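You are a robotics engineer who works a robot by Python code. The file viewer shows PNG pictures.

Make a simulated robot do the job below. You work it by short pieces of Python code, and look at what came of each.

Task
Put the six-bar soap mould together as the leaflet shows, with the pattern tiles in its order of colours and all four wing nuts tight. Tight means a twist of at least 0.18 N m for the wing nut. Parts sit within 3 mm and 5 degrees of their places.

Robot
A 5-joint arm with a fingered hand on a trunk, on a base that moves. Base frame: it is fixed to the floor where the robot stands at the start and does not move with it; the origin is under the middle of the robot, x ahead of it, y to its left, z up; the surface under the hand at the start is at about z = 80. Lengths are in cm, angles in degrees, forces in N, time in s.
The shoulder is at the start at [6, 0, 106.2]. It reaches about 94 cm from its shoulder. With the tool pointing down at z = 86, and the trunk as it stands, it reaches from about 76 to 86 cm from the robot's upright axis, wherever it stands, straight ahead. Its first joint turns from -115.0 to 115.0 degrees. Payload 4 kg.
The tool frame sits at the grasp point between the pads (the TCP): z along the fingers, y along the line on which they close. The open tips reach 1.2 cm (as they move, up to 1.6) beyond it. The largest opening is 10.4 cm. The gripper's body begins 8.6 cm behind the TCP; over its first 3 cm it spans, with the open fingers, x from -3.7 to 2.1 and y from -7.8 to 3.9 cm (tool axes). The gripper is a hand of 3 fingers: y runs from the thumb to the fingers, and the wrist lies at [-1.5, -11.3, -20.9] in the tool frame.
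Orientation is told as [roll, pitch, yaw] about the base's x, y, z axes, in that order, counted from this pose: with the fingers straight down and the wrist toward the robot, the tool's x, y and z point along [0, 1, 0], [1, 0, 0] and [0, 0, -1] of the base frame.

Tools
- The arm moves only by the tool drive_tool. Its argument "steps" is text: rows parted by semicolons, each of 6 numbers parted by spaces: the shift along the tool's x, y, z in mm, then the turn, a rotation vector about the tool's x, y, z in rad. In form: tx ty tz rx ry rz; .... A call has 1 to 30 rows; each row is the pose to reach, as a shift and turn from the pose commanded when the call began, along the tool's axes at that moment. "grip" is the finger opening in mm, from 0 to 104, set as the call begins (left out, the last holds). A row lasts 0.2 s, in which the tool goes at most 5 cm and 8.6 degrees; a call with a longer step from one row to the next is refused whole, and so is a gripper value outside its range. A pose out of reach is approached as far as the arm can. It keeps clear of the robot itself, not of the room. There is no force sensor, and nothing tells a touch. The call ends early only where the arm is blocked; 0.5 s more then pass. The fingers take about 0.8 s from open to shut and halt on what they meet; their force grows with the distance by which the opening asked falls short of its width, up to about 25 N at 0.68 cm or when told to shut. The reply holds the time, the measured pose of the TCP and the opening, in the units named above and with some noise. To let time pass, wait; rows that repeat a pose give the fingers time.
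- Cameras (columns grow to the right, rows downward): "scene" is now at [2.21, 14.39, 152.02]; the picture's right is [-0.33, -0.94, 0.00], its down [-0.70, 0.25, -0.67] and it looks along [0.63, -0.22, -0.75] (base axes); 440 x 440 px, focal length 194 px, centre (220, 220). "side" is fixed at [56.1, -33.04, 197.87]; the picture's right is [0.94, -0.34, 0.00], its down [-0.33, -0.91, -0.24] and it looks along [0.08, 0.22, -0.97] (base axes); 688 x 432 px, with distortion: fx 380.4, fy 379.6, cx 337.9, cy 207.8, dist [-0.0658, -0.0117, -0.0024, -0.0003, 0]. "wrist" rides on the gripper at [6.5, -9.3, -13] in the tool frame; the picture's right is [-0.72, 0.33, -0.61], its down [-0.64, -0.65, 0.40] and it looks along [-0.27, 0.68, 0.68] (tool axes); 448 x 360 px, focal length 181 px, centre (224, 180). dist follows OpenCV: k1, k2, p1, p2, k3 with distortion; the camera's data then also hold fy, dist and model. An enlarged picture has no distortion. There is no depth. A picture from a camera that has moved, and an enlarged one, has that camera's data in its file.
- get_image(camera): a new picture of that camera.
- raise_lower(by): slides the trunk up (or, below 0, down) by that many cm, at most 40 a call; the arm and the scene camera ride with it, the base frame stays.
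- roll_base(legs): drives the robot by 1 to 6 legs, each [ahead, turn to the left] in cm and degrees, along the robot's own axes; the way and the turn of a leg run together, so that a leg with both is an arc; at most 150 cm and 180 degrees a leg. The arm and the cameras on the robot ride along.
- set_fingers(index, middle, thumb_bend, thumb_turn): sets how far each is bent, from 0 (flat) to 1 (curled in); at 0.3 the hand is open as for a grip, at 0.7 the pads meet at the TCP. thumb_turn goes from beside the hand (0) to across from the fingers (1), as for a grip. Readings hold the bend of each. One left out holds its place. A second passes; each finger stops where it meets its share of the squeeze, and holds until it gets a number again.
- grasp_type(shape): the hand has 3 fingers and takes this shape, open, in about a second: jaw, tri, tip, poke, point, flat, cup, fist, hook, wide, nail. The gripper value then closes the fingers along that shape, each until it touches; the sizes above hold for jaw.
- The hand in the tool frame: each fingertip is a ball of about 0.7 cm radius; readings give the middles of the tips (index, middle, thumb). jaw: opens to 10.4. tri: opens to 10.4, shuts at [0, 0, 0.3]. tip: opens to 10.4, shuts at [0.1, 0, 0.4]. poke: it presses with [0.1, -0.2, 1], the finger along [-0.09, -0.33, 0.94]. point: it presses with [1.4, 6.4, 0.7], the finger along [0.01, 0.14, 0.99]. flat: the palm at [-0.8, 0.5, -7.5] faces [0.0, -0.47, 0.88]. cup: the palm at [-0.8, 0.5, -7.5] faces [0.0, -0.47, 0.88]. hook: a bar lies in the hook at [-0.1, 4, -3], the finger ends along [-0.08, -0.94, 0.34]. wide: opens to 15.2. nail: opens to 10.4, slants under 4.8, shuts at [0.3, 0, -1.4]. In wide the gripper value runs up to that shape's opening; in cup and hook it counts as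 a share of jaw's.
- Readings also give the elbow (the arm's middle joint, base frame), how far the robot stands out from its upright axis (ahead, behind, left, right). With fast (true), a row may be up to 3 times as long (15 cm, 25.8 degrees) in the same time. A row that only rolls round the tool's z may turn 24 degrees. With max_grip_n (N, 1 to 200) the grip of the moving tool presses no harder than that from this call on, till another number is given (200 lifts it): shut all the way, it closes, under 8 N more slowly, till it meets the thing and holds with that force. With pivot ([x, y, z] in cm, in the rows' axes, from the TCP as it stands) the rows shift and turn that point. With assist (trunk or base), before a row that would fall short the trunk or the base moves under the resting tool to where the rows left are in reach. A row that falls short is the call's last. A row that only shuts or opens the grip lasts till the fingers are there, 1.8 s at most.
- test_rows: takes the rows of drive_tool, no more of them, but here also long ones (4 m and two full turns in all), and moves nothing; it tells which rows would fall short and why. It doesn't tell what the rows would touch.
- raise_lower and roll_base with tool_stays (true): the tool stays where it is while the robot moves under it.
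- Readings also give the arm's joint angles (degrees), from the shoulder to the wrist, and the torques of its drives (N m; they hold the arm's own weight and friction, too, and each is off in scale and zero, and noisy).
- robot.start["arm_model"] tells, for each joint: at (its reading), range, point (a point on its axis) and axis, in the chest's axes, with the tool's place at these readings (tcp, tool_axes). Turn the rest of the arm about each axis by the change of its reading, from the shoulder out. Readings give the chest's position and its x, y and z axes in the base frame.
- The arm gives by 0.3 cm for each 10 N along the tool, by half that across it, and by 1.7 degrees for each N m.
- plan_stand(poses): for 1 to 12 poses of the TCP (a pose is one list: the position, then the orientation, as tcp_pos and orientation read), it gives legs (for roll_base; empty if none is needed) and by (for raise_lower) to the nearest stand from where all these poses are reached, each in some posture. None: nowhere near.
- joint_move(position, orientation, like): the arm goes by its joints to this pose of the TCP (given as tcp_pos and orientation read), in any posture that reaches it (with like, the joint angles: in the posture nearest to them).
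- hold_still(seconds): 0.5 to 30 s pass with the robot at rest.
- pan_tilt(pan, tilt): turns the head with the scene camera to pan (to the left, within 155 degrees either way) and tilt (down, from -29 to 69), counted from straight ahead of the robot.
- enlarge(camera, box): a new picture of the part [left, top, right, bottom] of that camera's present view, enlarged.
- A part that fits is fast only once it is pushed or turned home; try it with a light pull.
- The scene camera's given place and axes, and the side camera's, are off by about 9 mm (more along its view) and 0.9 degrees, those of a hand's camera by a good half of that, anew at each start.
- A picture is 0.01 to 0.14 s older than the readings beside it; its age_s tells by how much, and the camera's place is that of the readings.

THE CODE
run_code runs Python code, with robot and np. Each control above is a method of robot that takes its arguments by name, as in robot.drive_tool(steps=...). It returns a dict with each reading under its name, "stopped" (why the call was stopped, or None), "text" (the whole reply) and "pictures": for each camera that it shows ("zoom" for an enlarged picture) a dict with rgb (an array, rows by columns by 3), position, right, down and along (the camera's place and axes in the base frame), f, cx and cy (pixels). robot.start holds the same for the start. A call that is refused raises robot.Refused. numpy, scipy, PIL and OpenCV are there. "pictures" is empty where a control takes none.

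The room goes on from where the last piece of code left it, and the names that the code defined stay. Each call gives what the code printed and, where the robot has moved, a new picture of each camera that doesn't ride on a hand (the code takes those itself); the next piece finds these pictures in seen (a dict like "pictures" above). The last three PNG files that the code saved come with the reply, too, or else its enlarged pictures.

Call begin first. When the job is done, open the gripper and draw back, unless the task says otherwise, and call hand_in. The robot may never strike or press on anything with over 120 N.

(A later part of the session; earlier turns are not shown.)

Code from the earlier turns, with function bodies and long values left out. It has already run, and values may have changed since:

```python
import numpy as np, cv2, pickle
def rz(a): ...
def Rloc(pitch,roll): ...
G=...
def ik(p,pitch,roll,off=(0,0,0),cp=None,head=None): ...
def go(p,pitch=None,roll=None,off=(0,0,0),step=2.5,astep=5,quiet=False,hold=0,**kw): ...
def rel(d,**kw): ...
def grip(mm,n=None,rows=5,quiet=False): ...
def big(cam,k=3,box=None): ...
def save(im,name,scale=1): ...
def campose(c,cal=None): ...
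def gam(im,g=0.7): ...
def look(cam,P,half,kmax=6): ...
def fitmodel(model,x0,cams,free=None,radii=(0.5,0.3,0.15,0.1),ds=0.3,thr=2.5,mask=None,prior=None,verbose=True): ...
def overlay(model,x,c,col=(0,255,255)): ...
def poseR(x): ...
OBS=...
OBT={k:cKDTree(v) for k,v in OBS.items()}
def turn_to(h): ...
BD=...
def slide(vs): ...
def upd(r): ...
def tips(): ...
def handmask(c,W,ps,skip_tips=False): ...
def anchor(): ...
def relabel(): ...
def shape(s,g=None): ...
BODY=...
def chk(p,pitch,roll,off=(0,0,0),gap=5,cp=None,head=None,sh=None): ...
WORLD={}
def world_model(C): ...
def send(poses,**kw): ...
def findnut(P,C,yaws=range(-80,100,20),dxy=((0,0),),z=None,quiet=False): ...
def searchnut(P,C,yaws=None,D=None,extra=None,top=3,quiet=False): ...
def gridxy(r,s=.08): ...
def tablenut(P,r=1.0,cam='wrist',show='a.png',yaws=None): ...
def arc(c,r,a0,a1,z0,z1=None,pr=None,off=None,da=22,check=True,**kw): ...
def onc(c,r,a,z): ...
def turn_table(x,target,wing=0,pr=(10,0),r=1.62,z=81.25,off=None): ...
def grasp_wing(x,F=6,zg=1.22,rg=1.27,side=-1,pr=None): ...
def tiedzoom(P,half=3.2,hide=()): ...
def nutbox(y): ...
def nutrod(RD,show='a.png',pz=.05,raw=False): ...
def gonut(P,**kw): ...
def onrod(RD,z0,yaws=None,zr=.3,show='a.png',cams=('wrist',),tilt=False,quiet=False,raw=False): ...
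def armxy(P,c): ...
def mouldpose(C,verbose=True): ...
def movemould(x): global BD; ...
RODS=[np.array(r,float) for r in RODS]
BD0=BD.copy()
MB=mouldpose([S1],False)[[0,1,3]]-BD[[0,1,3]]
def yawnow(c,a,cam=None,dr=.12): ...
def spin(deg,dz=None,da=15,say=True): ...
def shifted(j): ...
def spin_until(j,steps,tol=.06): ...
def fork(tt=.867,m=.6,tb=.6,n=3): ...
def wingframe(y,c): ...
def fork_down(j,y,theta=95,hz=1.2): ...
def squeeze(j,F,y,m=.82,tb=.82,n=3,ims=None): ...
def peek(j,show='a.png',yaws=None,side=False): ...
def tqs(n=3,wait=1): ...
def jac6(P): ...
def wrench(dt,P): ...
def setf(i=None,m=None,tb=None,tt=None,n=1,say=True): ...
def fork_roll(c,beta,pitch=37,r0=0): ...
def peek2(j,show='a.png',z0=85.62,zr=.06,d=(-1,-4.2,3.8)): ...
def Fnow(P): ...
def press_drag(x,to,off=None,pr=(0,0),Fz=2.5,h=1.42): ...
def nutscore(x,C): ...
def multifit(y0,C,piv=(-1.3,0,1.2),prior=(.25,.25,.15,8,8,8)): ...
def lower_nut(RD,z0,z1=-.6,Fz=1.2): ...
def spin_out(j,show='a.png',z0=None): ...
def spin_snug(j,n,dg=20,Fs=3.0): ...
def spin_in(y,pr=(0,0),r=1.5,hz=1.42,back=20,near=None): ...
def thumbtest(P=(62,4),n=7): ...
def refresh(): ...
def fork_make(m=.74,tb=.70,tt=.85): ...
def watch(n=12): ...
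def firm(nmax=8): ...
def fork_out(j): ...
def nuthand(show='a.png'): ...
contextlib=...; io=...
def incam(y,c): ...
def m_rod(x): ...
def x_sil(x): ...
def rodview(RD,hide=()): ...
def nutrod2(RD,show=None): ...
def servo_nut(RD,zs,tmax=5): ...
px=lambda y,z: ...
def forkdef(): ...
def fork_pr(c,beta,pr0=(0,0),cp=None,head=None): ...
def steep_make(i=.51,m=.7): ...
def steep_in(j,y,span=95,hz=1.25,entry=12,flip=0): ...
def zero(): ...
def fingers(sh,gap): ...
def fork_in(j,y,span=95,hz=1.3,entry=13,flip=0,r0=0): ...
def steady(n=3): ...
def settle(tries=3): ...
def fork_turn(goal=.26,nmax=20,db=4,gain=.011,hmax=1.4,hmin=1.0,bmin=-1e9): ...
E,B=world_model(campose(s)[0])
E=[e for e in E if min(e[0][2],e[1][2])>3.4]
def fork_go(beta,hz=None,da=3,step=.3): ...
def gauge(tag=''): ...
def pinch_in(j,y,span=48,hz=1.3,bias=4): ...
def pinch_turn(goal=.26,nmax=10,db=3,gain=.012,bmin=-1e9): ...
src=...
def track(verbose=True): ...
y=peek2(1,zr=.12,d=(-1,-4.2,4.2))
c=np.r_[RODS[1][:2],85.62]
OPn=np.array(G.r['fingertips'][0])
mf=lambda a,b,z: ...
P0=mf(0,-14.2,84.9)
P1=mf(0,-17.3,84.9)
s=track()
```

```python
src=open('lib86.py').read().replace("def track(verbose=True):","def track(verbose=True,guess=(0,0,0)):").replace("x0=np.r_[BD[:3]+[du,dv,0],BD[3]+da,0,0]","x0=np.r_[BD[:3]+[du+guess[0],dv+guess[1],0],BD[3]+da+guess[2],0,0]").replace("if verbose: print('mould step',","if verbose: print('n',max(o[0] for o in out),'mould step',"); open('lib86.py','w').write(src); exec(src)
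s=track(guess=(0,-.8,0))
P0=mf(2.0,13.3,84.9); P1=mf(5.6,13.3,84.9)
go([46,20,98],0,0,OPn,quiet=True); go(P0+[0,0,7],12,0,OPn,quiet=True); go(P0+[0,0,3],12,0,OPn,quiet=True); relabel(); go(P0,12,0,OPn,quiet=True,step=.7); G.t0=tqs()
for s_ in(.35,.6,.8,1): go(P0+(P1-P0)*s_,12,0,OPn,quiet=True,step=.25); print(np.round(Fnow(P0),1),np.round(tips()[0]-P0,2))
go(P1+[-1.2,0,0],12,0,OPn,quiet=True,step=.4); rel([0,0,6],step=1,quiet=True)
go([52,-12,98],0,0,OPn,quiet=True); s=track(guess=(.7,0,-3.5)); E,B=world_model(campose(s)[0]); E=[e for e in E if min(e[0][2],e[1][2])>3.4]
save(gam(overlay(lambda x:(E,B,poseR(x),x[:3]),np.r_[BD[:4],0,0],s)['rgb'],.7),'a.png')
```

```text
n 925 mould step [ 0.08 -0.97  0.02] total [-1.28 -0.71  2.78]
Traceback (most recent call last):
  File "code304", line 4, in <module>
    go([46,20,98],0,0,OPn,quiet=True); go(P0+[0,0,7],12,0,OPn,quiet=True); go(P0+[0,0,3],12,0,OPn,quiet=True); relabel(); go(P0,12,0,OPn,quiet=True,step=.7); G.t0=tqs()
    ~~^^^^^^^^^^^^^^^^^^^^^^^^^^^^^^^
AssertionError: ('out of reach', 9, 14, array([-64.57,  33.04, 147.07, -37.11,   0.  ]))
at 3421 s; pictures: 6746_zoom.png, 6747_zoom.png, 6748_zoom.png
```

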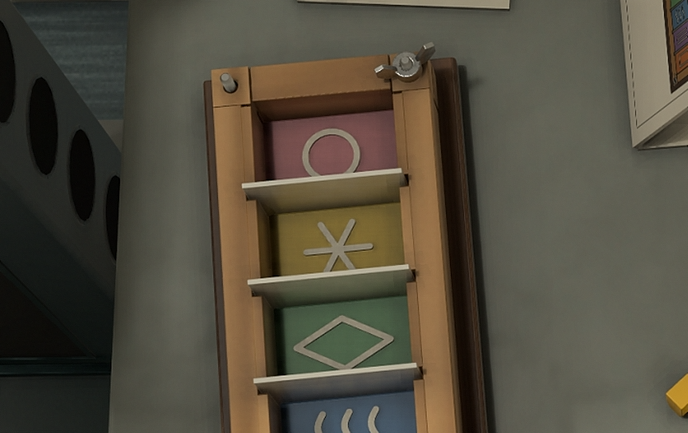

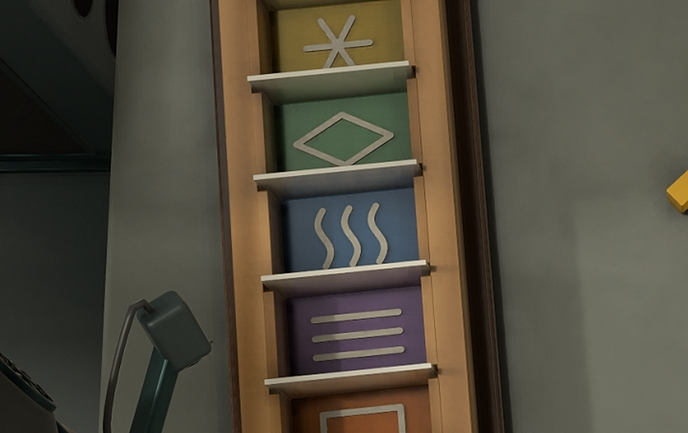

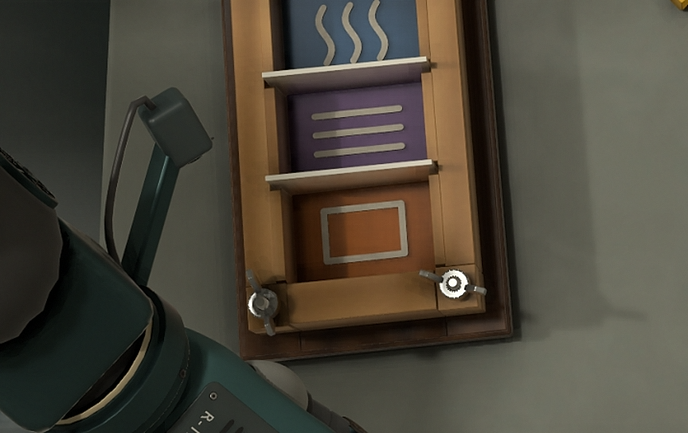

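```python
for pi in(15,22): chk(P0,pi,0,OPn); chk(P0+[0,0,7],pi,0,OPn)
pi=22; go([56,18,97],pi,0,OPn,quiet=True); go(P0+[2,0,7],pi,0,OPn,quiet=True); go(P0+[0,0,3],pi,0,OPn,quiet=True); relabel(); go(P0,pi,0,OPn,quiet=True,step=.7); G.t0=tqs()
for s_ in(.35,.6,.8,1): go(P0+(P1-P0)*s_,pi,0,OPn,quiet=True,step=.25); print(np.round(Fnow(P0),1),np.round(tips()[0]-P0,2))
go(P1+[-1.2,0,0],pi,0,OPn,quiet=True,step=.4); rel([0,0,6],step=1,quiet=True)
go([58,10,98],pi,0,OPn,quiet=True); go([56,-12,98],0,0,OPn,quiet=True); s=track(guess=(.7,0,-3.5)); E,B=world_model(campose(s)[0]); E=[e for e in E if min(e[0][2],e[1][2])>3.4]
save(gam(overlay(lambda x:(E,B,poseR(x),x[:3]),np.r_[BD[:4],0,0],s)['rgb'],.7),'a.png')
```

```text
q [-94.5  53.4 137.4 -32.8   0. ] ok az 4.3 {'mould': 1.0, 'divs': 1.1}
q [-94.5  38.4 143.6 -24.    0. ] ok az 4.3 {'mould': 5.7, 'divs': 4.9}
q [-94.5  50.7 133.7 -19.4   0. ] ok az 4.3 {'mould': 0.8, 'divs': 1.3}
q [-94.5  36.6 139.1 -10.7   0. ] ok az 4.3 {'mould': 5.7, 'divs': 4.9}
Traceback (most recent call last):
  File "code305", line 3, in <module>
    for s_ in(.35,.6,.8,1): go(P0+(P1-P0)*s_,pi,0,OPn,quiet=True,step=.25); print(np.round(Fnow(P0),1),np.round(tips()[0]-P0,2))
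                            ~~^^^^^^^^^^^^^^^^^^^^^^^^^^^^^^^^^^^^^^^^^^^^
AssertionError: ('too close', 'mould', np.float64(-0.09745535508977843), 6, 6)
at 3430 s; pictures: scene, side
```

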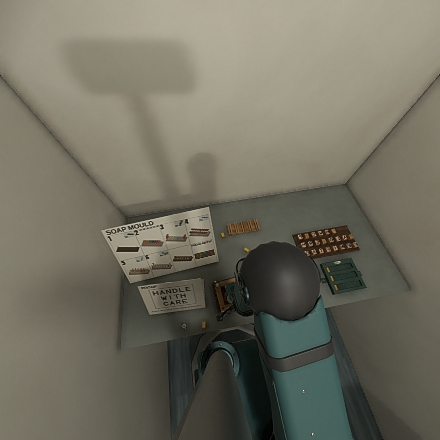

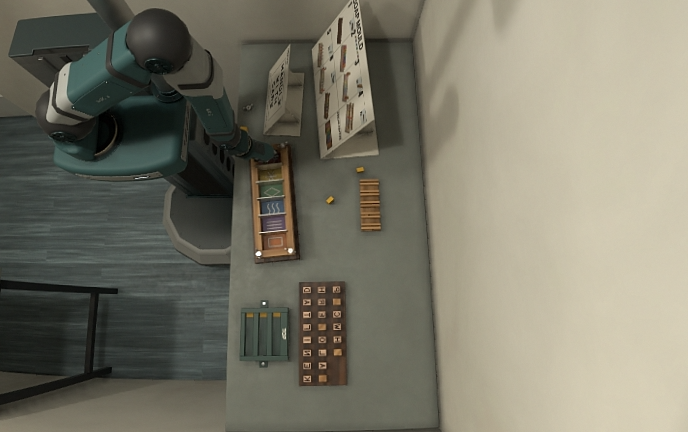

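```python
G.minclear=-3
for s_ in(.3,.55,.75,.95): go(P0+(P1-P0)*s_,pi,0,OPn,quiet=True,step=.25); print(np.round(Fnow(P0),1),np.round(tips()[0]-P0,2))
go(P1+[-1.4,0,0],pi,0,OPn,quiet=True,step=.4); rel([0,0,6],step=1,quiet=True); G.minclear=.3
go([58,10,98],pi,0,OPn,quiet=True); go([56,-12,98],0,0,OPn,quiet=True); s=track(guess=(.7,0,-3.5)); E,B=world_model(campose(s)[0]); E=[e for e in E if min(e[0][2],e[1][2])>3.4]
save(gam(overlay(lambda x:(E,B,poseR(x),x[:3]),np.r_[BD[:4],0,0],s)['rgb'],.7),'a.png')
```

```text
[0.3 0.1 0.2] [0.87 0.17 0.12]
[ 7.4  0.8 -3.3] [1.85 0.45 0.07]
[ 9.6  1.1 -5. ] [2.37 0.38 0.09]
[10.6  1.1 -6. ] [2.91 0.36 0.06]
n 850 mould step [ 1.16  0.1  -3.92] total [-0.12 -0.61 -1.14]
at 3448 s; pictures: scene, side, a.png
```

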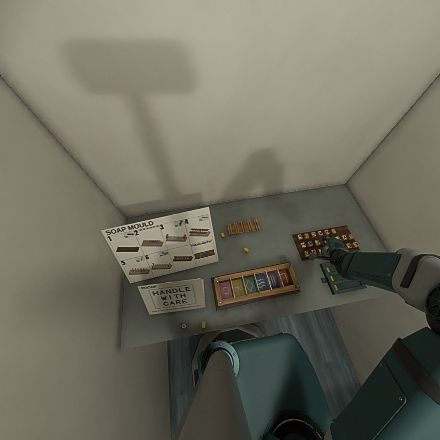

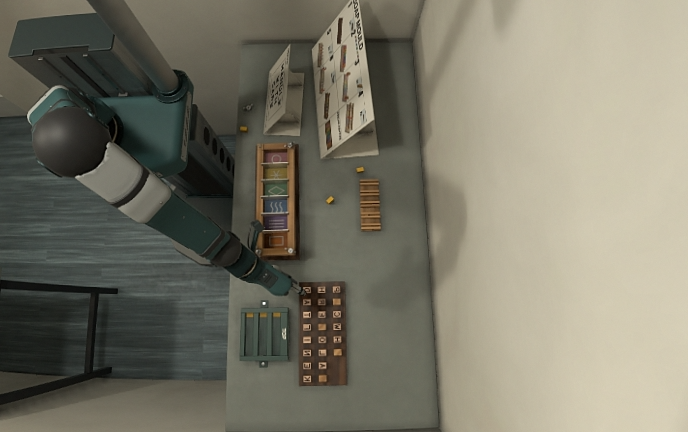

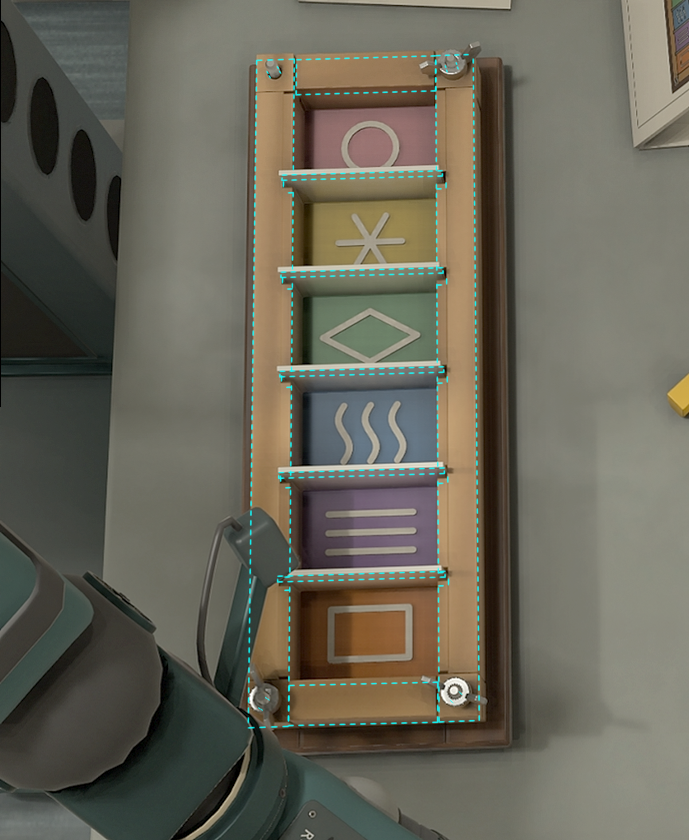

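```python
go([62,-14,104],0,0,OPn,quiet=True); s=track(guess=(.15,.2,.6)); s=track(); E,B=world_model(campose(s)[0]); E=[e for e in E if min(e[0][2],e[1][2])>3.4]
save(gam(overlay(lambda x:(E,B,poseR(x),x[:3]),np.r_[BD[:4],0,0],s)['rgb'],.7),'b.png')
shape('jaw',100); shape('tip',45); go([52,24,98],0,0,quiet=True); y=peek2(1,zr=.12,d=(-1,-4.2,4.2)); c=np.r_[RODS[1][:2],85.62]; G.OF=np.array([0,-.04,.35])
for b in(y[3]+18,y[3]): chk(c+[0,0,1.05],*fork_pr(c,b),G.OF,gap=4.5)
```

```text
n 847 mould step [-0.    0.28  0.02] total [-0.13 -0.34 -1.12]
n 850 mould step [ 0.  0. -0.] total [-0.13 -0.33 -1.12]
n 819 mould step [ 0. -0.  0.] total [-0.12 -0.34 -1.12]
 tie wrist [ 0.07  0.04 -0.05  0.16]
search: score 2.35, best other yaw 1.49
nut: foot over wall 0.02 yaw 22.2 off [-0.01 -0.03] tilt  3464.1
q [-103.8   58.7  128.3  -49.9  -33.3] ok az 13.6 {'proof': 0.3, 'mould': 0.8, 'divs': 3.4}
q [-101.8   56.9  126.7  -42.1  -12.4] ok az 11.7 {'proof': 2.8, 'mould': 1.2, 'divs': 4.2}
at 3464 s; pictures: scene, side, b.png, a.png
```

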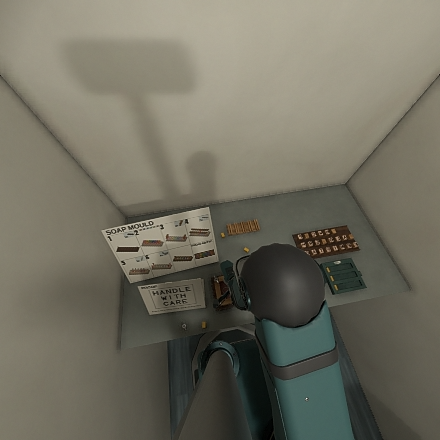

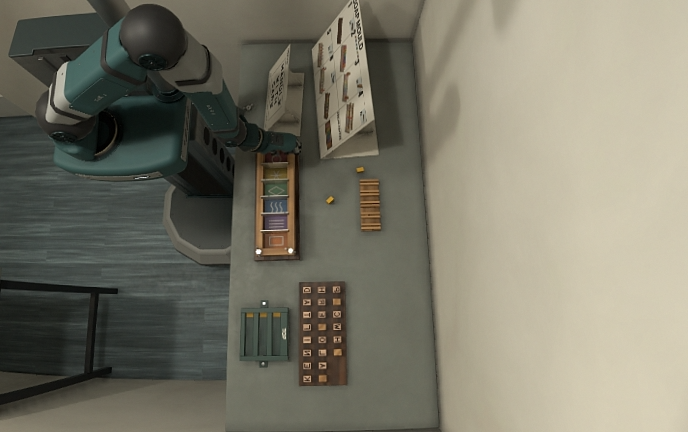

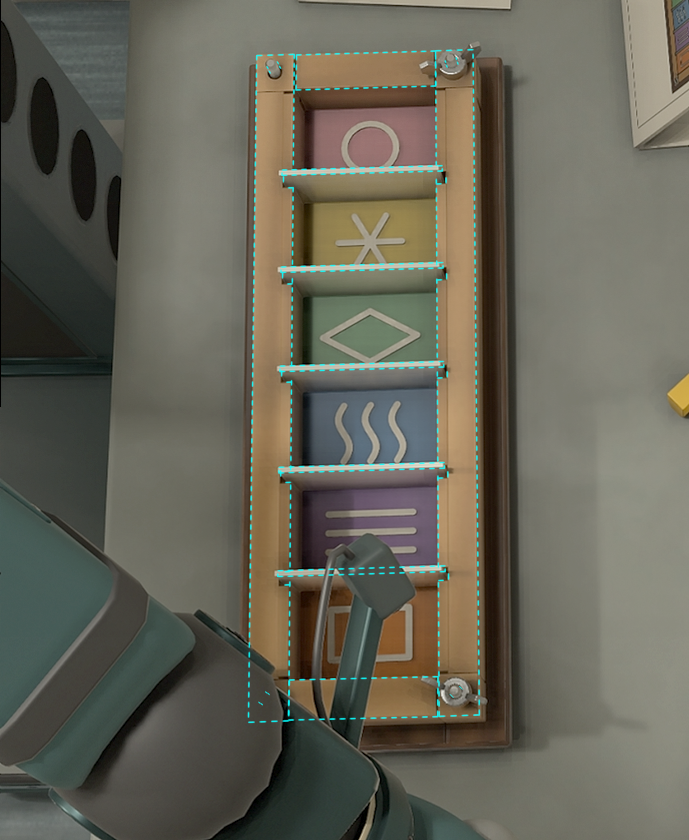

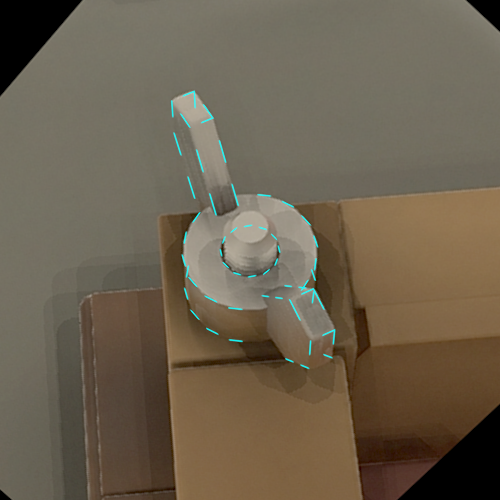

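```python
src='''
def who(p,pi,ro,off,gap=4.5,k='proof'):
    t,R,q,az=ik(p,pi,ro,off); L=fingers(G.r['shape'],gap)+BODY; P=np.array([t+R@np.array(a) for a,r in L]); d,i=OBT[k].query(P); d=d-[r for a,r in L]
    for n in np.argsort(d)[:3]: print(np.round(L[n][0],1),L[n][1],np.round(P[n],1),'near',np.round(OBS[k][i[n]],1),'%.1f'%d[n])
'''
open('lib87.py','w').write(src); exec(src)
pr=fork_pr(c,y[3]+18); print(pr); who(c+[0,0,1.05],*pr,G.OF); who(c+[0,0,3.2],*pr,G.OF); print(fingers('tip',4.5))
```

```text
[ -5.93 -33.33]
[-0.2  2.3 -8.6] 1.8 [50.4 37.9 95.1] near [49.9 39.9 95.2] 0.3
[ -1   0 -10] 2.7 [48.8 36.3 96.6] near [50.3 39.9 95.8] 1.3
[ 0.3  3.5 -6. ] 1.0 [51.7 38.3 92.5] near [49.2 40.  94. ] 2.3
[-0.2  2.3 -8.6] 1.8 [50.4 37.9 97.2] near [50.3 39.9 95.8] 0.6
[ 0.3  3.5 -6. ] 1.0 [51.7 38.3 94.6] near [50.3 39.9 95.8] 1.4
[ -1   0 -10] 2.7 [48.8 36.3 98.8] near [50.3 39.9 95.8] 2.2
[((0.3, 2.95, 0.35), 0.75), ((0.3, 3.5575, -1.5), 0.9), ((0.3, 4.1775, -3.6), 0.95), ((0.3, 3.549, -6), 1.0), ((0, -2.95, 0.3), 0.85), ((0, -3.6075000000000004, -2.1), 0.9), ((0, -4.075, -5.5), 1.2), ((-1, 3.2, -3.4), 0.95), ((-1, 0.4, -3.4), 0.9), ((-1, -0.4, -4.8), 0.8)]
at 3464 s; pictures: none, as the robot has not moved
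```

```python
rel([0,0,4],quiet=True); slide(19.5); anchor(); y=peek2(1,zr=.12,d=(-1,-4.2,4.2)); c=np.r_[RODS[1][:2],85.62]; pr=fork_pr(c,y[3]+18); chk(c+[0,0,1.05],*pr,G.OF,gap=4.5)
grip(40,quiet=True); pinch_in(1,y,span=42,hz=1.05,bias=18); a=look('wrist',G.c+[0,0,1.3],4.5); grip(0,200,rows=10); gauge('shut'); b=look('wrist',G.c+[0,0,1.3],4.5); save(np.hstack([gam(a['rgb'],.6),gam(b['rgb'],.6)]),'a.png'); print(shifted(1))
```

```text
base [  8.24  25.48 128.1 ] head -90.2 shoulder [  8.22  19.48 128.1 ]
n 820 mould step [ 0.  0. -0.] total [-0.12 -0.34 -1.12]
 tie wrist [ 0.01  0.01 -0.07  0.12]
search: score 2.45, best other yaw 1.41
nut: foot over wall 0.07 yaw 22.1 off [-0.03 -0.02] tilt  3467.6
q [-109.4   57.9  125.4  -44.   -25.8] ok az 19.2 {'proof': 0.9, 'mould': 0.8, 'divs': 3.4}
beta 40 az 17 [ -3.8 -25.9] [[-2.67, -0.82, 2.57], [2.6, 0.83, 2.51]]
down twist -0.003 F [-0.5 -0.2  1. ] line 39.6 mid [-0.09  0.02  1.09] L 5.53 dz -0.08 [[-0.05, -2.8, 0.28], [0.0, 2.73, 0.41]]
[[-2.72, -0.78, 1.13], [2.56, 0.88, 1.05]]
grip 1.83 [0.71, 1.0, 0.64, 1.0] [[0.54, 0.81, 0.19], [-0.86, -0.2, -5.94], [-0.4, -0.63, -0.07]]
shut twist 0.067 F [-5.   0.3  1.9] line 69.3 mid [0.09 0.25 1.33] L 1.67 dz -0.50 [[-0.4, -0.63, -0.07], [0.54, 0.81, 0.19]]
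[-0.11  0.01]
at 3497 s; pictures: scene, side, a.png
```

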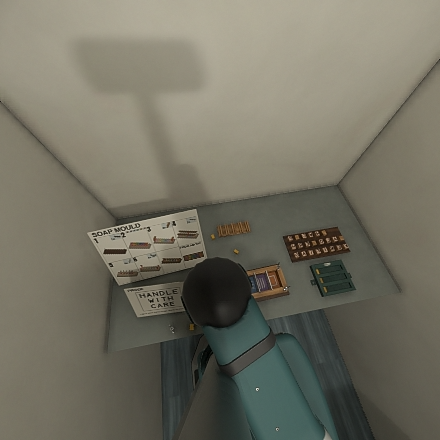

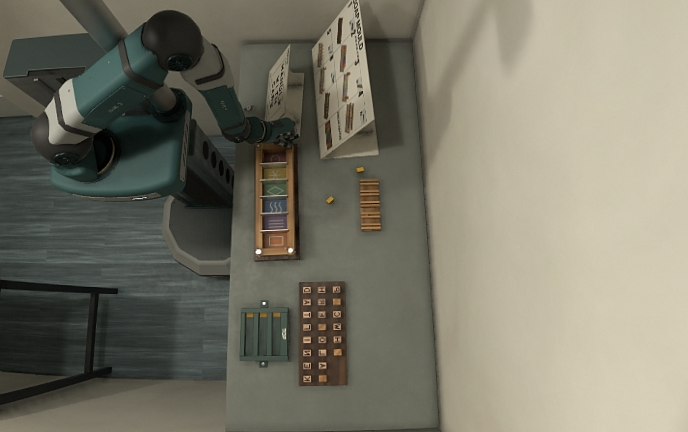

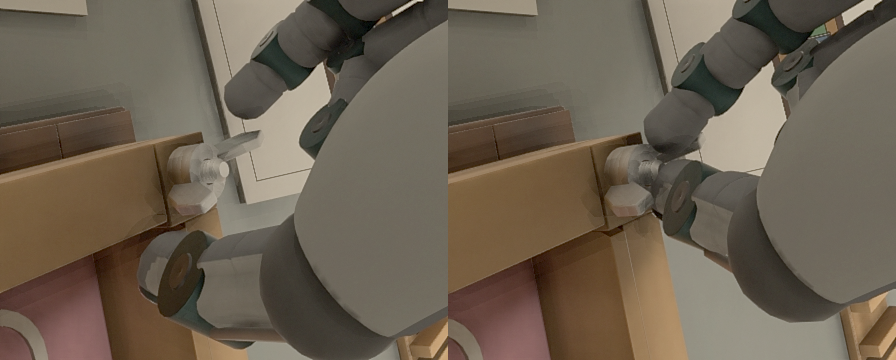

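```python
grip(40,rows=6); rel([0,0,3],step=.6,quiet=True); G.minclear=.3; G.zero=None; rel([0,-2,2],quiet=True)
y=peek2(1,zr=.12,d=(-1,-4.2,4.2)); rel([0,-2,5],quiet=True); G.fi=[1,2]
src='''
def fork_fit(m,tb,L=2.88,tt=.865,fp=37):
    for k in range(3):
        fork_make(m=m,tb=tb,tt=tt); l=np.hypot(*(Rloc(fp,0)@G.d)[:2]); print('L %.2f'%l)
        if abs(l-L)<.11: break
        tt+=(l-L)/13.3
def centre(n=3):
    M=[]
    for k in range(n): send([G.cmd]); M.append(tips()[G.fi].mean(0)-G.c)
    e=np.mean(M,0)-[0,0,G.hz]; G.dc-=e; fork_go(G.beta); print('centred by',np.round(-e,2))
def fork_in(j,y,span=95,hz=1.3,entry=13,flip=0,r0=0):
    G.zero=None; G.c=c=armxy(np.r_[(RODS[j][:2]+y[:2])/2,85.62],G.C[0]); G.dc=np.zeros(3); forkdef(); L=np.linalg.norm(G.d); beta=y[3]+flip+np.degrees(np.arcsin(1.7/L))+entry
    Bs=np.arange(beta-span,beta+.1,span/8); ro=fork_roll(c+[0,0,hz],Bs[4],G.fp,r0); print('roll %.0f'%ro); G.minclear=.3; go(c+[0,0,7],G.fp,ro,G.OF,quiet=True,astep=7); go(c+[0,0,4],G.fp,ro,G.OF,quiet=True); relabel(); TQ=[]
    for b in Bs: fork_go(b,3.2,da=6,step=1); TQ.append(tqs(3,2))
    G.minclear=-.2; relabel(); forkdef(); fork_go(beta,2.5); centre(); print('beta %.0f'%beta,np.round((tips()[G.fi]-c)@rz(y[3]),2).tolist()); G.t0=tqs()
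    fork_go(beta,hz); gauge('down'); print(np.round((tips()[G.fi]-c)@rz(y[3]),2).tolist()); TQ=np.array(TQ); G.zero=(Bs,TQ+tqs(6)-TQ[-1]); G.hist=[]
def fork_turn(goal=.26,nmax=20,db=4,gain=.011,hmax=1.4,hmin=1.0,bmin=-1e9):
    F,T=gauge('start'); Tp=T
    for k in range(nmax):
        f=np.hypot(*F[:2]); G.hist.append((G.beta,T)); T_=tips()[G.fi]-G.c; d=T_[1]-T_[0]
        if len(G.hist)>1 and min(T,G.hist[-2][1]+.03)>=goal: print('reached'); return True
        if np.hypot(*T_.mean(0)[:2])>.7 or T_[:,2].max()>1.9 or (f>4.5 and T<.06): print('slipping'); return False
        if G.beta<=bmin+.5: print('end of stroke'); return False
        w=rz(np.degrees(np.arctan2(d[1],d[0]))-33)[:2,0]; G.dc[:2]-=F[:2]*gain+w*np.clip(T_.mean(0)[:2]@w*.3,-.05,.05); H=T_[:,2]; G.dc[2]-=np.clip(min(H.max()-hmax,H.min()-hmin)*.4,-.07,.07)
        fork_go(max(bmin,G.beta-(db if f<2.2 else db/2 if f<3.2 else 0))); st=steady(); F,T=gauge('%.1f'%G.beta)
        if np.hypot(*F[:2])>4.5 and T<.06: print('pushing one way'); return False
        if not st or T<.6*Tp-.02 or T<.05: F,T=settle(2)
        if T<.05 and Tp>.1: print('lost the load'); return False
        Tp=T
    return False
'''
open('lib88.py','w').write(src); exec(src)
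fork_fit(.725,.71); c=np.r_[RODS[1][:2],85.62]; G.fp=46
for beta in (70,50,30,15):
    ro=fork_roll(c+[0,0,1.3],beta,G.fp,r0=50); t,R,q,az=ik(c,G.fp,ro,G.OF); print(beta,round(ro,1),'dz %.2f'%(R@G.d)[2],end=' '); chk(c+[0,0,1.25],G.fp,ro,G.OF)
```

```text
grip 3.97 [0.54, 0.93, 0.55, 1.0] [[0.06, 2.66, 0.44], [-0.91, -0.22, -4.62], [0.07, -2.79, 0.31]]
n 828 mould step [-0.22  0.    0.7 ] total [-0.34 -0.34 -0.43]
 tie wrist [-0.01  0.03 -0.03  0.12]
search: score 3.29, best other yaw 1.40
nut: foot over wall 0.07 yaw 20.4 off [-0.04  0.  ] tilt  3503.2
[1.0, 0.72, 0.7, 0.92] [[0.64, -0.48, -5.68], [-1.05, 0.32, -0.05], [1.7, -0.96, 0.23]] d [ 2.75 -1.28  0.28] dz 0.55
L 3.00
[1.0, 0.72, 0.7, 0.93] [[0.64, -0.48, -5.68], [-1.09, 0.31, 0.01], [1.61, -0.92, 0.33]] d [ 2.7  -1.23  0.32] dz 0.48
L 2.94
70 56.3 dz 0.23 q [-103.9   61.    96.2   31.8   56.3] ok az 13.7 {'proof': 5.8, 'mould': 0.1, 'divs': 2.5}
50 76.7 dz 0.11 q [-103.9   59.5   99.7   29.8   76.7] ok az 13.7 {'mould': 0.2, 'divs': 0.6}
30 97.8 dz 0.04 q [-104.6   58.2  102.9   27.9   97.8] ok az 14.5 {'mould': 0.4, 'divs': 0.0}
15 114.0 dz 0.02 q [-105.7   57.4  104.9   26.8  114. ] ok az 15.5 {'proof': 5.9, 'mould': 0.5, 'divs': 0.4}
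at 3528 s; pictures: scene, side, a.png
```

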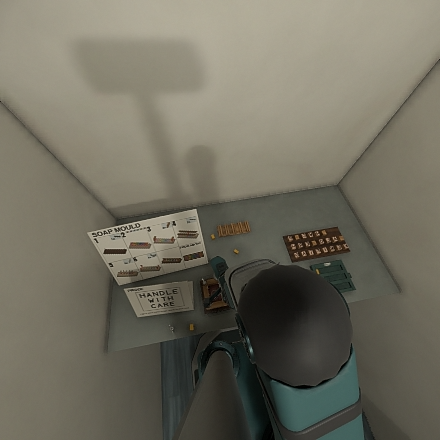

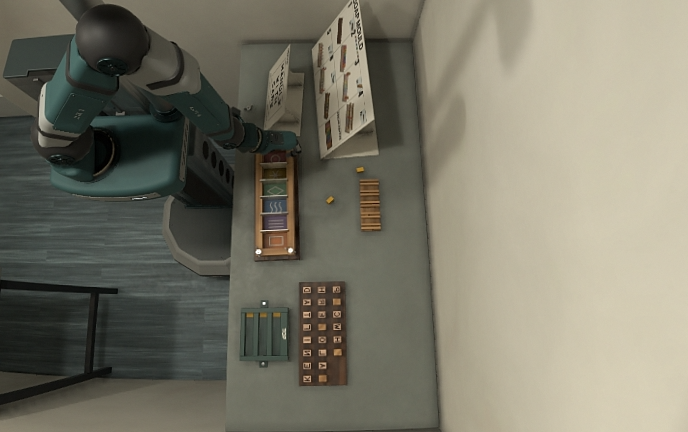

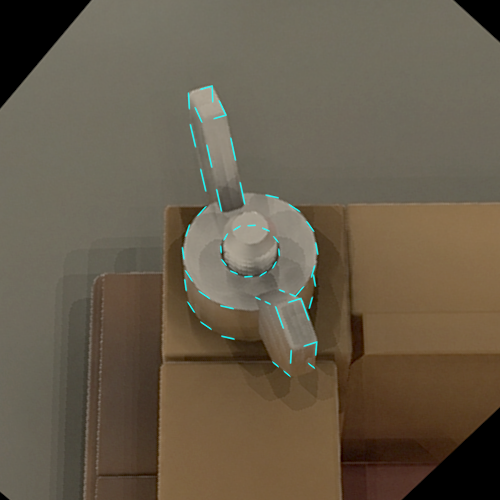

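```python
fork_fit(.725,.732,L=2.85,tt=.855); G.fp=46
for beta in (70,50,30,15):
    ro=fork_roll(c+[0,0,1.3],beta,G.fp,r0=50); t,R,q,az=ik(c,G.fp,ro,G.OF); print(beta,round(ro,1),'dz %.2f'%(R@G.d)[2],end=' '); chk(c+[0,0,1.25],G.fp,ro,G.OF)
fork_in(1,y,span=64,r0=70,hz=1.28); fork_go(G.beta-13-13,da=6); F,T=settle(); print(shifted(1))
```

```text
[1.0, 0.72, 0.72, 0.92] [[0.64, -0.48, -5.68], [-1.09, 0.24, 0.15], [1.79, -0.55, 0.08]] d [ 2.88 -0.79 -0.07] dz 0.53
L 2.94
70 44.5 dz 0.27 q [-104.2   61.7   94.5   32.8   44.5] ok az 14.0 {'proof': 5.7, 'mould': 0.2, 'divs': 2.9}
50 64.7 dz 0.16 q [-103.9   60.2   98.    30.8   64.7] ok az 13.7 {'proof': 6.0, 'mould': 0.3, 'divs': 1.6}
30 85.4 dz 0.08 q [-104.3   58.8  101.4   28.9   85.4] ok az 14.1 {'mould': 0.5, 'divs': 0.0}
15 101.4 dz 0.06 q [-105.1   57.8  103.6   27.6  101.4] ok az 14.9 {'proof': 5.9, 'mould': 0.5, 'divs': 0.2}
roll 79
centred by [-0.06 -0.01 -0.  ]
beta 68 [[-1.01, -1.1, 2.32], [1.0, 1.09, 2.59]]
down twist -0.029 F [ 0.2 -0.  -4.9] line 69.6 mid [0.03 0.04 1.41] L 2.84 dz -0.15 [[-1.0, 0.19, -0.17], [1.78, -0.35, 0.11]]
[[-0.89, -1.05, 1.48], [0.97, 1.1, 1.33]]
   settle twist 0.210 F [0.4 5.2 2.6] line 40.4 mid [0.1  0.03 1.44] L 3.29 dz 0.24 [[-1.06, 0.24, 0.15], [2.12, -0.61, -0.07]]
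[-0.    0.01]
at 3577 s; pictures: scene, side, 7005_zoom.png, 7006_zoom.png, 7007_zoom.png
```

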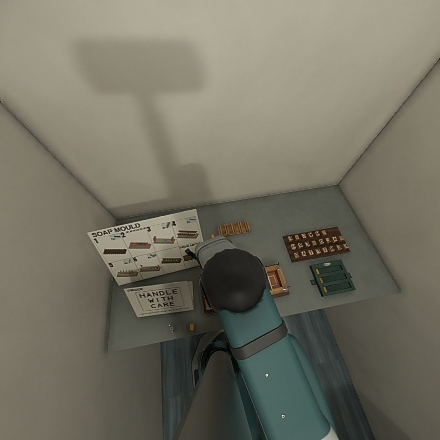

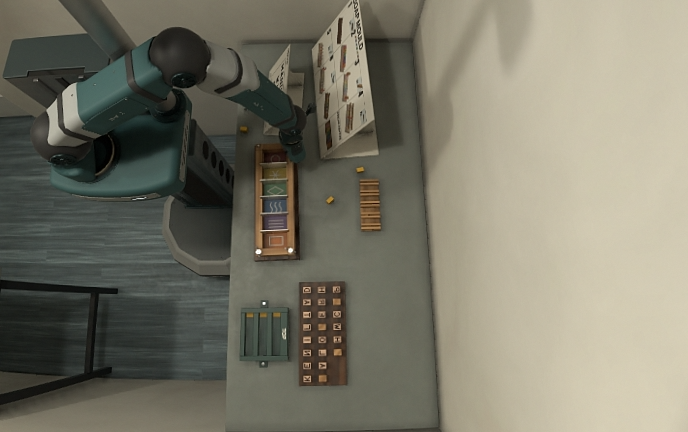

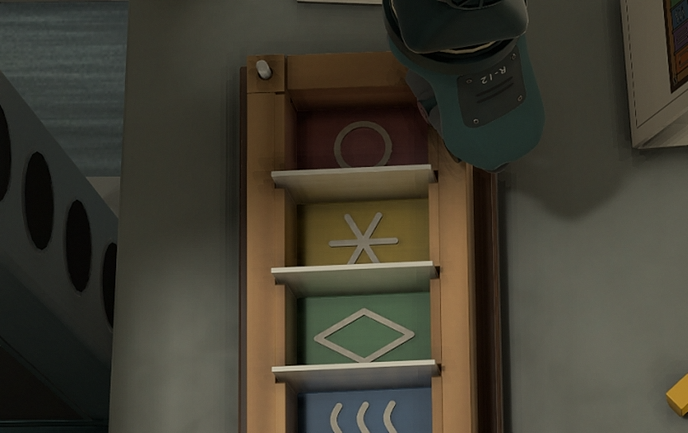

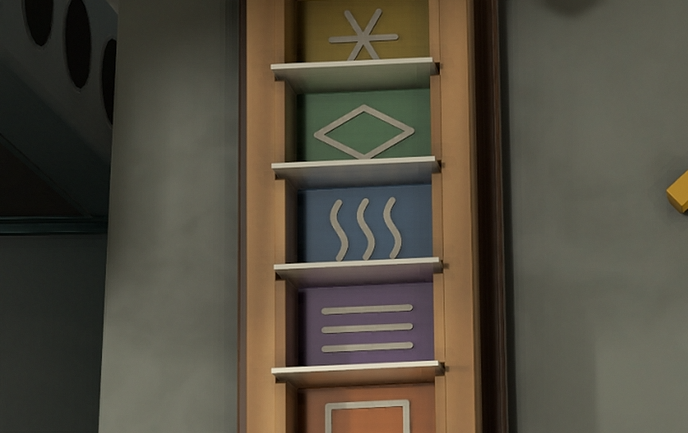

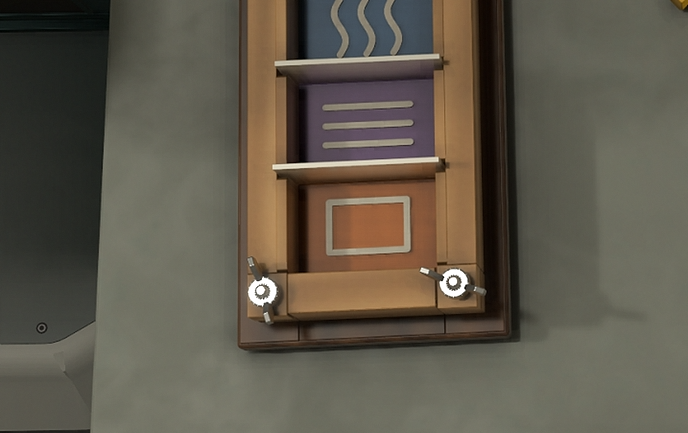

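```python
J=jac6(G.c+[1.2,-2,0]); G.zero=(G.zero[0],G.zero[1]-J[:3].T@np.array([.2,0,-4.9]))
fork_turn(.27,8,db=4,bmin=10,hmax=1.5,hmin=1.25); print(G.dc,shifted(1)); save(gam(look('wrist',G.c+[0,0,1.5],5)['rgb'],.6),'a.png')
```

```text
start twist 0.184 F [ 0.4  5.1 -2.3] line 40.4 mid [0.1  0.02 1.44] L 3.29 dz 0.24 [[-1.06, 0.24, 0.15], [2.12, -0.61, -0.07]]
42.1 twist 0.178 F [ 0.5  5.  -2.2] line 40.4 mid [0.1  0.01 1.45] L 3.29 dz 0.24 [[-1.06, 0.24, 0.15], [2.12, -0.61, -0.07]]
42.1 twist 0.187 F [-0.1  3.  -2.7] line 39.4 mid [ 0.05 -0.08  1.47] L 3.24 dz 0.19 [[-1.03, 0.16, 0.15], [2.12, -0.61, -0.07]]
40.1 twist 0.212 F [-0.3  2.5 -3.2] line 38.1 mid [ 0.09 -0.06  1.43] L 3.29 dz 0.20 [[-1.03, 0.16, 0.15], [2.16, -0.65, -0.06]]
38.1 twist 0.096 F [-7.1 -0.2 -2.2] line 23.7 mid [ 0.58 -0.63  1.16] L 3.60 dz -0.25 [[-1.21, 0.41, -0.11], [2.38, 0.39, -0.46]]
   settle twist -0.009 F [ 1.   1.8 -2.9] line 51.1 mid [-0.18  0.16  1.7 ] L 3.70 dz 0.59 [[-1.13, 0.28, -0.15], [2.12, -1.58, -0.05]]
   settle twist -0.014 F [ 0.3  1.5 -1.6] line 24.8 mid [ 0.11 -0.32  1.09] L 2.86 dz -0.61 [[-0.89, -0.06, -0.04], [2.03, 0.13, 0.02]]
lost the load
[-0.17 -0.19 -0.09] [0.09 0.07]
at 3621 s; pictures: scene, side, a.png
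```

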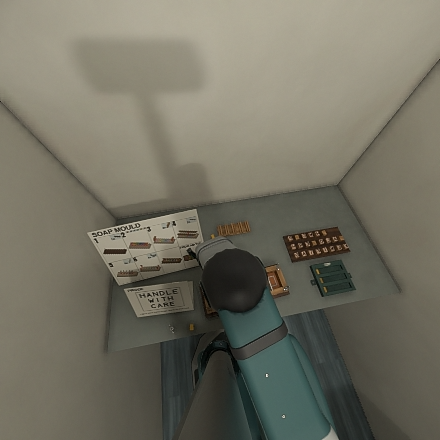

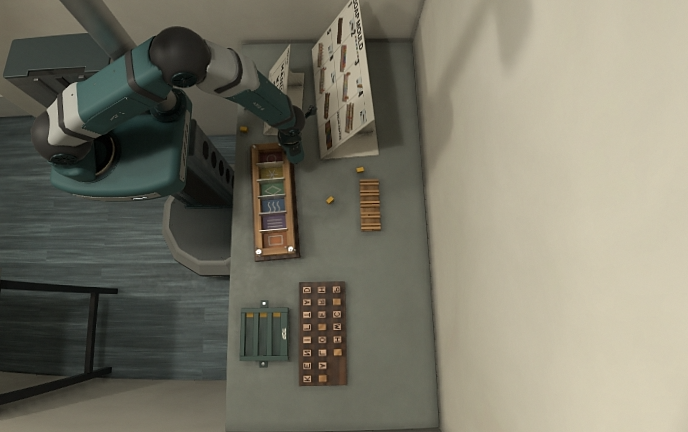

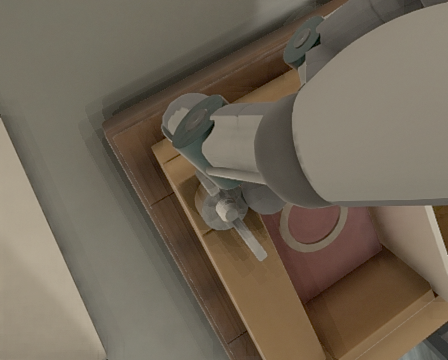

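```python
rel([0,0,3],step=.7,quiet=True); rel([0,0,3],quiet=True); G.minclear=.3; G.zero=None
go([52,22,98],0,0,quiet=True,astep=7); setf(None,.5,.35,.845,say=False); go([58,-12,104],0,0,quiet=True); s=track(guess=(-.6,0,3)); s=track(); E,B=world_model(campose(s)[0]); E=[e for e in E if min(e[0][2],e[1][2])>3.4]
save(gam(overlay(lambda x:(E,B,poseR(x),x[:3]),np.r_[BD[:4],0,0],s)['rgb'],.7),'b.png')
go([52,22,98],0,0,quiet=True); y=peek2(1,zr=.12,d=(-1,-4.2,4.2))
```

```text
n 860 mould step [-0.72  0.17  2.52] total [-1.06 -0.17  2.09]
n 859 mould step [-0. -0.  0.] total [-1.06 -0.17  2.09]
n 833 mould step [ 0. -0.  0.] total [-1.06 -0.17  2.09]
 tie wrist [ 0.12  0.02 -0.06  0.14]
search: score 2.57, best other yaw 1.76
nut: foot over wall 0.10 yaw 12.8 off [-0.06 -0.01] tilt  3638.5
at 3638 s; pictures: scene, side, b.png, a.png
```

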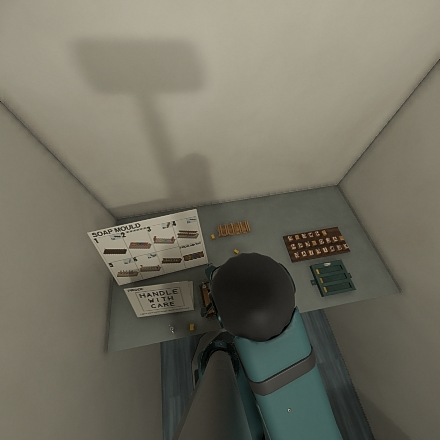

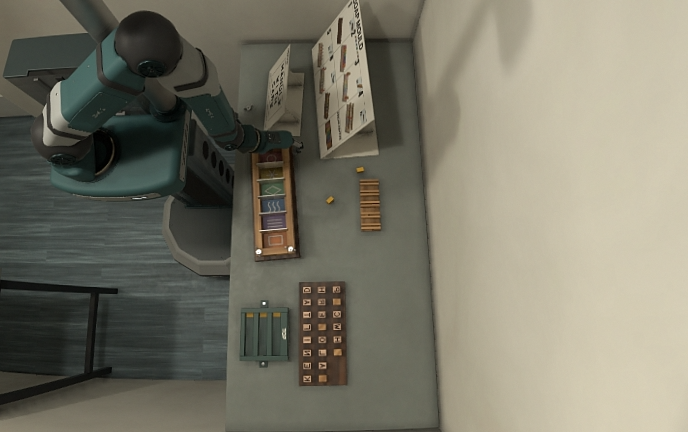

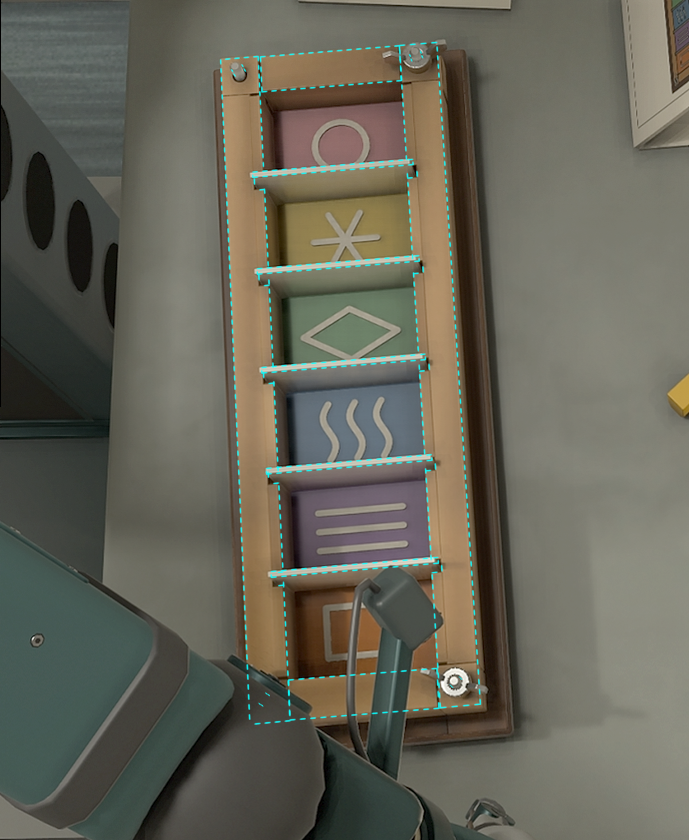

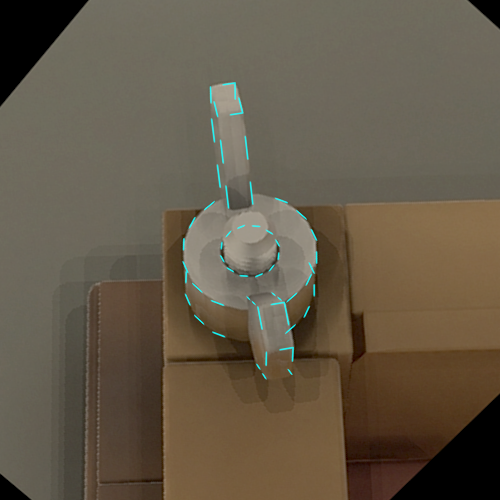

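```python
src='''
def fork_in(j,y,span=95,hz=1.3,entry=13,flip=0,pr0=(37,0)):
    G.zero=None; G.fp=None; G.c=c=armxy(np.r_[(RODS[j][:2]+y[:2])/2,85.62],G.C[0]); G.dc=np.zeros(3); forkdef(); L=np.linalg.norm(G.d); beta=y[3]+flip+np.degrees(np.arcsin(1.7/L))+entry
    Bs=np.arange(beta-span,beta+.1,span/6); pr=fork_pr(c+[0,0,hz],Bs[3],pr0); print('pitch, roll',np.round(pr)); G.minclear=.3; go(c+[0,0,7],*pr,G.OF,quiet=True,astep=7); go(c+[0,0,4],*pr,G.OF,quiet=True); relabel(); TQ=[]
    for b in Bs: fork_go(b,3.2,da=6,step=1); TQ.append(tqs(3,2))
    G.minclear=-.3; relabel(); fork_go(beta,2.5); centre(); print('beta %.0f'%beta,np.round((tips()[G.fi]-c)@rz(y[3]),2).tolist()); G.t0=tqs()
    fork_go(beta,hz); F,T=gauge('down'); print(np.round((tips()[G.fi]-c)@rz(y[3]),2).tolist()); TQ=np.array(TQ); G.zero=(Bs,TQ+tqs(6)-TQ[-1]); G.hist=[]
    return np.linalg.norm(F)<2.2
def forkplan(j,betas,pr,hz=1.35):
    c=np.r_[RODS[j][:2],85.62+hz]
    for b in betas:
        pr=fork_pr(c,b,pr); t,R,q,az=ik(c,*pr,G.OF); print(b,np.round(pr,1),'dz %.2f'%(R@G.d)[2],'lean %.0f'%np.degrees(np.arccos(-R[2,2])),end=' '); chk(c,*pr,G.OF)
'''
open('lib89.py','w').write(src); exec(src)
rel([0,-2,5],quiet=True); fork_make(m=.705,tb=.685,tt=.89); print(np.linalg.norm(G.d)); G.p0=55; forkplan(1,(60,45,30,15,5),(58,80))
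```

```text
[1.0, 0.7, 0.68, 0.94] [[0.64, -0.48, -5.68], [-1.09, 0.74, 0.42], [1.42, -1.19, 0.31]] d [ 2.51 -1.93 -0.11] dz 1.25
3.1681382545589765
60 [69.4 70.2] dz 0.06 lean 56 q [-104.7   71.9   75.8   64.7   70.2] ok az 14.5 {'leaflet': 3.9, 'proof': 5.1, 'mould': 0.6, 'divs': 1.4}
45 [63.5 87.5] dz 0.03 lean 45 q [-105.    66.    86.3   54.2   87.5] ok az 14.9 {'leaflet': 5.1, 'proof': 5.4, 'mould': 0.6, 'divs': 0.5}
30 [ 60.7 104.9] dz 0.02 lean 37 q [-105.9   62.8   92.2   48.7  104.9] ok az 15.7 {'proof': 5.3, 'mould': 0.6, 'divs': 0.9}
15 [ 60.  122.6] dz 0.01 lean 30 q [-107.2   61.3   95.    46.7  122.6] ok az 17.0 {'proof': 5.0, 'mould': 0.7, 'divs': 1.6}
5 [ 60.6 134.6] dz 0.02 lean 26 q [-108.2   61.    95.4   47.2  134.6] ok az 18.0 {'proof': 4.6, 'mould': 0.7, 'divs': 2.3}
at 3647 s; pictures: scene, side
```

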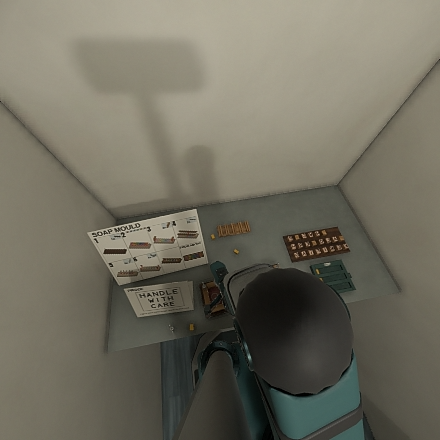

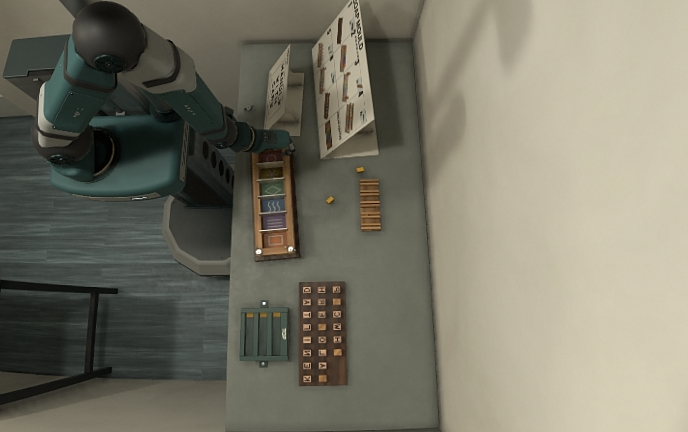

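```python
c=np.r_[RODS[1][:2],85.62+1.35]
for cp,hd in((np.array([8.2,-4,128]),-30),(np.array([8.2,10,128]),-50)):
    pr=(60,110)
    for b in (60,45,30,15,5):
        pr=fork_pr(c,b,pr,cp,hd); t,R,q,az=ik(c,*pr,G.OF,cp,hd); print(b,np.round(pr,1),'lean %.0f'%np.degrees(np.arccos(-R[2,2])),end=' '); chk(c,*pr,G.OF,cp=cp,head=hd)
```

```text
60 [ 60.7 105.2] lean 37 q [-75.9  76.6  58.6  68.5 105.2] ok az 45.9 {'proof': 3.7, 'mould': 0.6, 'divs': 1.8}
45 [ 60.  122.6] lean 30 q [-76.9  74.2  63.   65.8 122.6] ok az 46.9 {'proof': 3.6, 'mould': 0.6, 'divs': 1.5}
30 [ 61.2 140.2] lean 23 q [-78.2  74.   63.1  67.  140.2] ok az 48.2 {'proof': 3.3, 'mould': 0.6, 'divs': 2.0}
15 [ 64.8 158.3] lean 15 q [-79.6  76.8  57.6  73.3 158.3] ok az 49.6 {'proof': 2.6, 'mould': 0.7, 'divs': 2.9}
5 [ 69.4 170.6] lean 7 q [-80.5  81.9  48.   82.4 170.6] ok az 50.5 {'proof': 1.8, 'mould': 0.7, 'divs': 3.8}
60 [62.6 91.6] lean 43 q [-83.6  68.7  78.5  58.5  91.6] ok az 33.6 {'proof': 4.4, 'mould': 0.6, 'divs': 1.7}
45 [ 60.4 109. ] lean 36 q [-84.4  65.6  84.2  53.6 109. ] ok az 34.4 {'proof': 4.3, 'mould': 0.6, 'divs': 1.2}
30 [ 60.1 126.6] lean 29 q [-85.7  64.3  86.6  52.2 126.6] ok az 35.7 {'proof': 4.1, 'mould': 0.6, 'divs': 1.6}
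15 [ 61.8 144.6] lean 21 q [-87.2  64.5  85.9  54.4 144.6] ok az 37.2 {'proof': 3.6, 'mould': 0.7, 'divs': 2.4}
5 [ 64.4 156.9] lean 15 q [-88.3  65.9  83.   58.4 156.9] ok az 38.3 {'proof': 3.0, 'mould': 0.7, 'divs': 3.1}
at 3647 s; pictures: none, as the robot has not moved
```

```python
go([54,24,113],0,0,quiet=True); slide(-8); turn_to(-30); anchor(); upd(robot.pan_tilt(pan=62,tilt=58)); go([46,24,100],0,0,quiet=True)
setf(None,.5,.35,.9,say=False); y=peek2(1,zr=.12,d=(-5,-4.2,4.5)); rel([0,-3,6],quiet=True); fork_make(m=.705,tb=.685,tt=.905); print(np.linalg.norm(G.d))
go([52,20,100],45,60,G.OF,quiet=True,astep=7); go([52,24,97],60,125,G.OF,quiet=True,astep=7)
if fork_in(1,y,span=54,hz=1.3,pr0=(60,125)):
    fork_go(G.beta-13-12,da=6); F,T=settle()
print(shifted(1)); save(gam(look('scene',G.c+[0,0,1.5],6)['rgb'],.6),'a.png')
```

```text
base [  8.09  -2.15 128.02] head -90.2 shoulder [  8.07  -8.15 128.02]
n 743 mould step [-0.    0.01  0.01] total [-1.06 -0.16  2.1 ]
 tie wrist [ 0.02 -0.02 -0.05  0.11]
search: score 2.38, best other yaw 1.54
nut: foot over wall 0.01 yaw 13.2 off [ 0.01 -0.01] tilt  3665.8
[1.0, 0.7, 0.68, 0.95] [[0.64, -0.48, -5.68], [-1.06, 0.64, 0.41], [1.15, -1.36, 0.32]] d [ 2.21 -2.   -0.09] dz 1.28
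2.9819792085123598
pitch, roll [ 63. 139.]
Traceback (most recent call last):
  File "code316", line 4, in <module>
    if fork_in(1,y,span=54,hz=1.3,pr0=(60,125)):
       ~~~~~~~^^^^^^^^^^^^^^^^^^^^^^^^^^^^^^^^^
AssertionError: ('out of reach', 8, 8, array([-79.22,  76.56,  56.3 ,  80.34, 171.95]))
at 3684 s; pictures: scene, side, a.png
```

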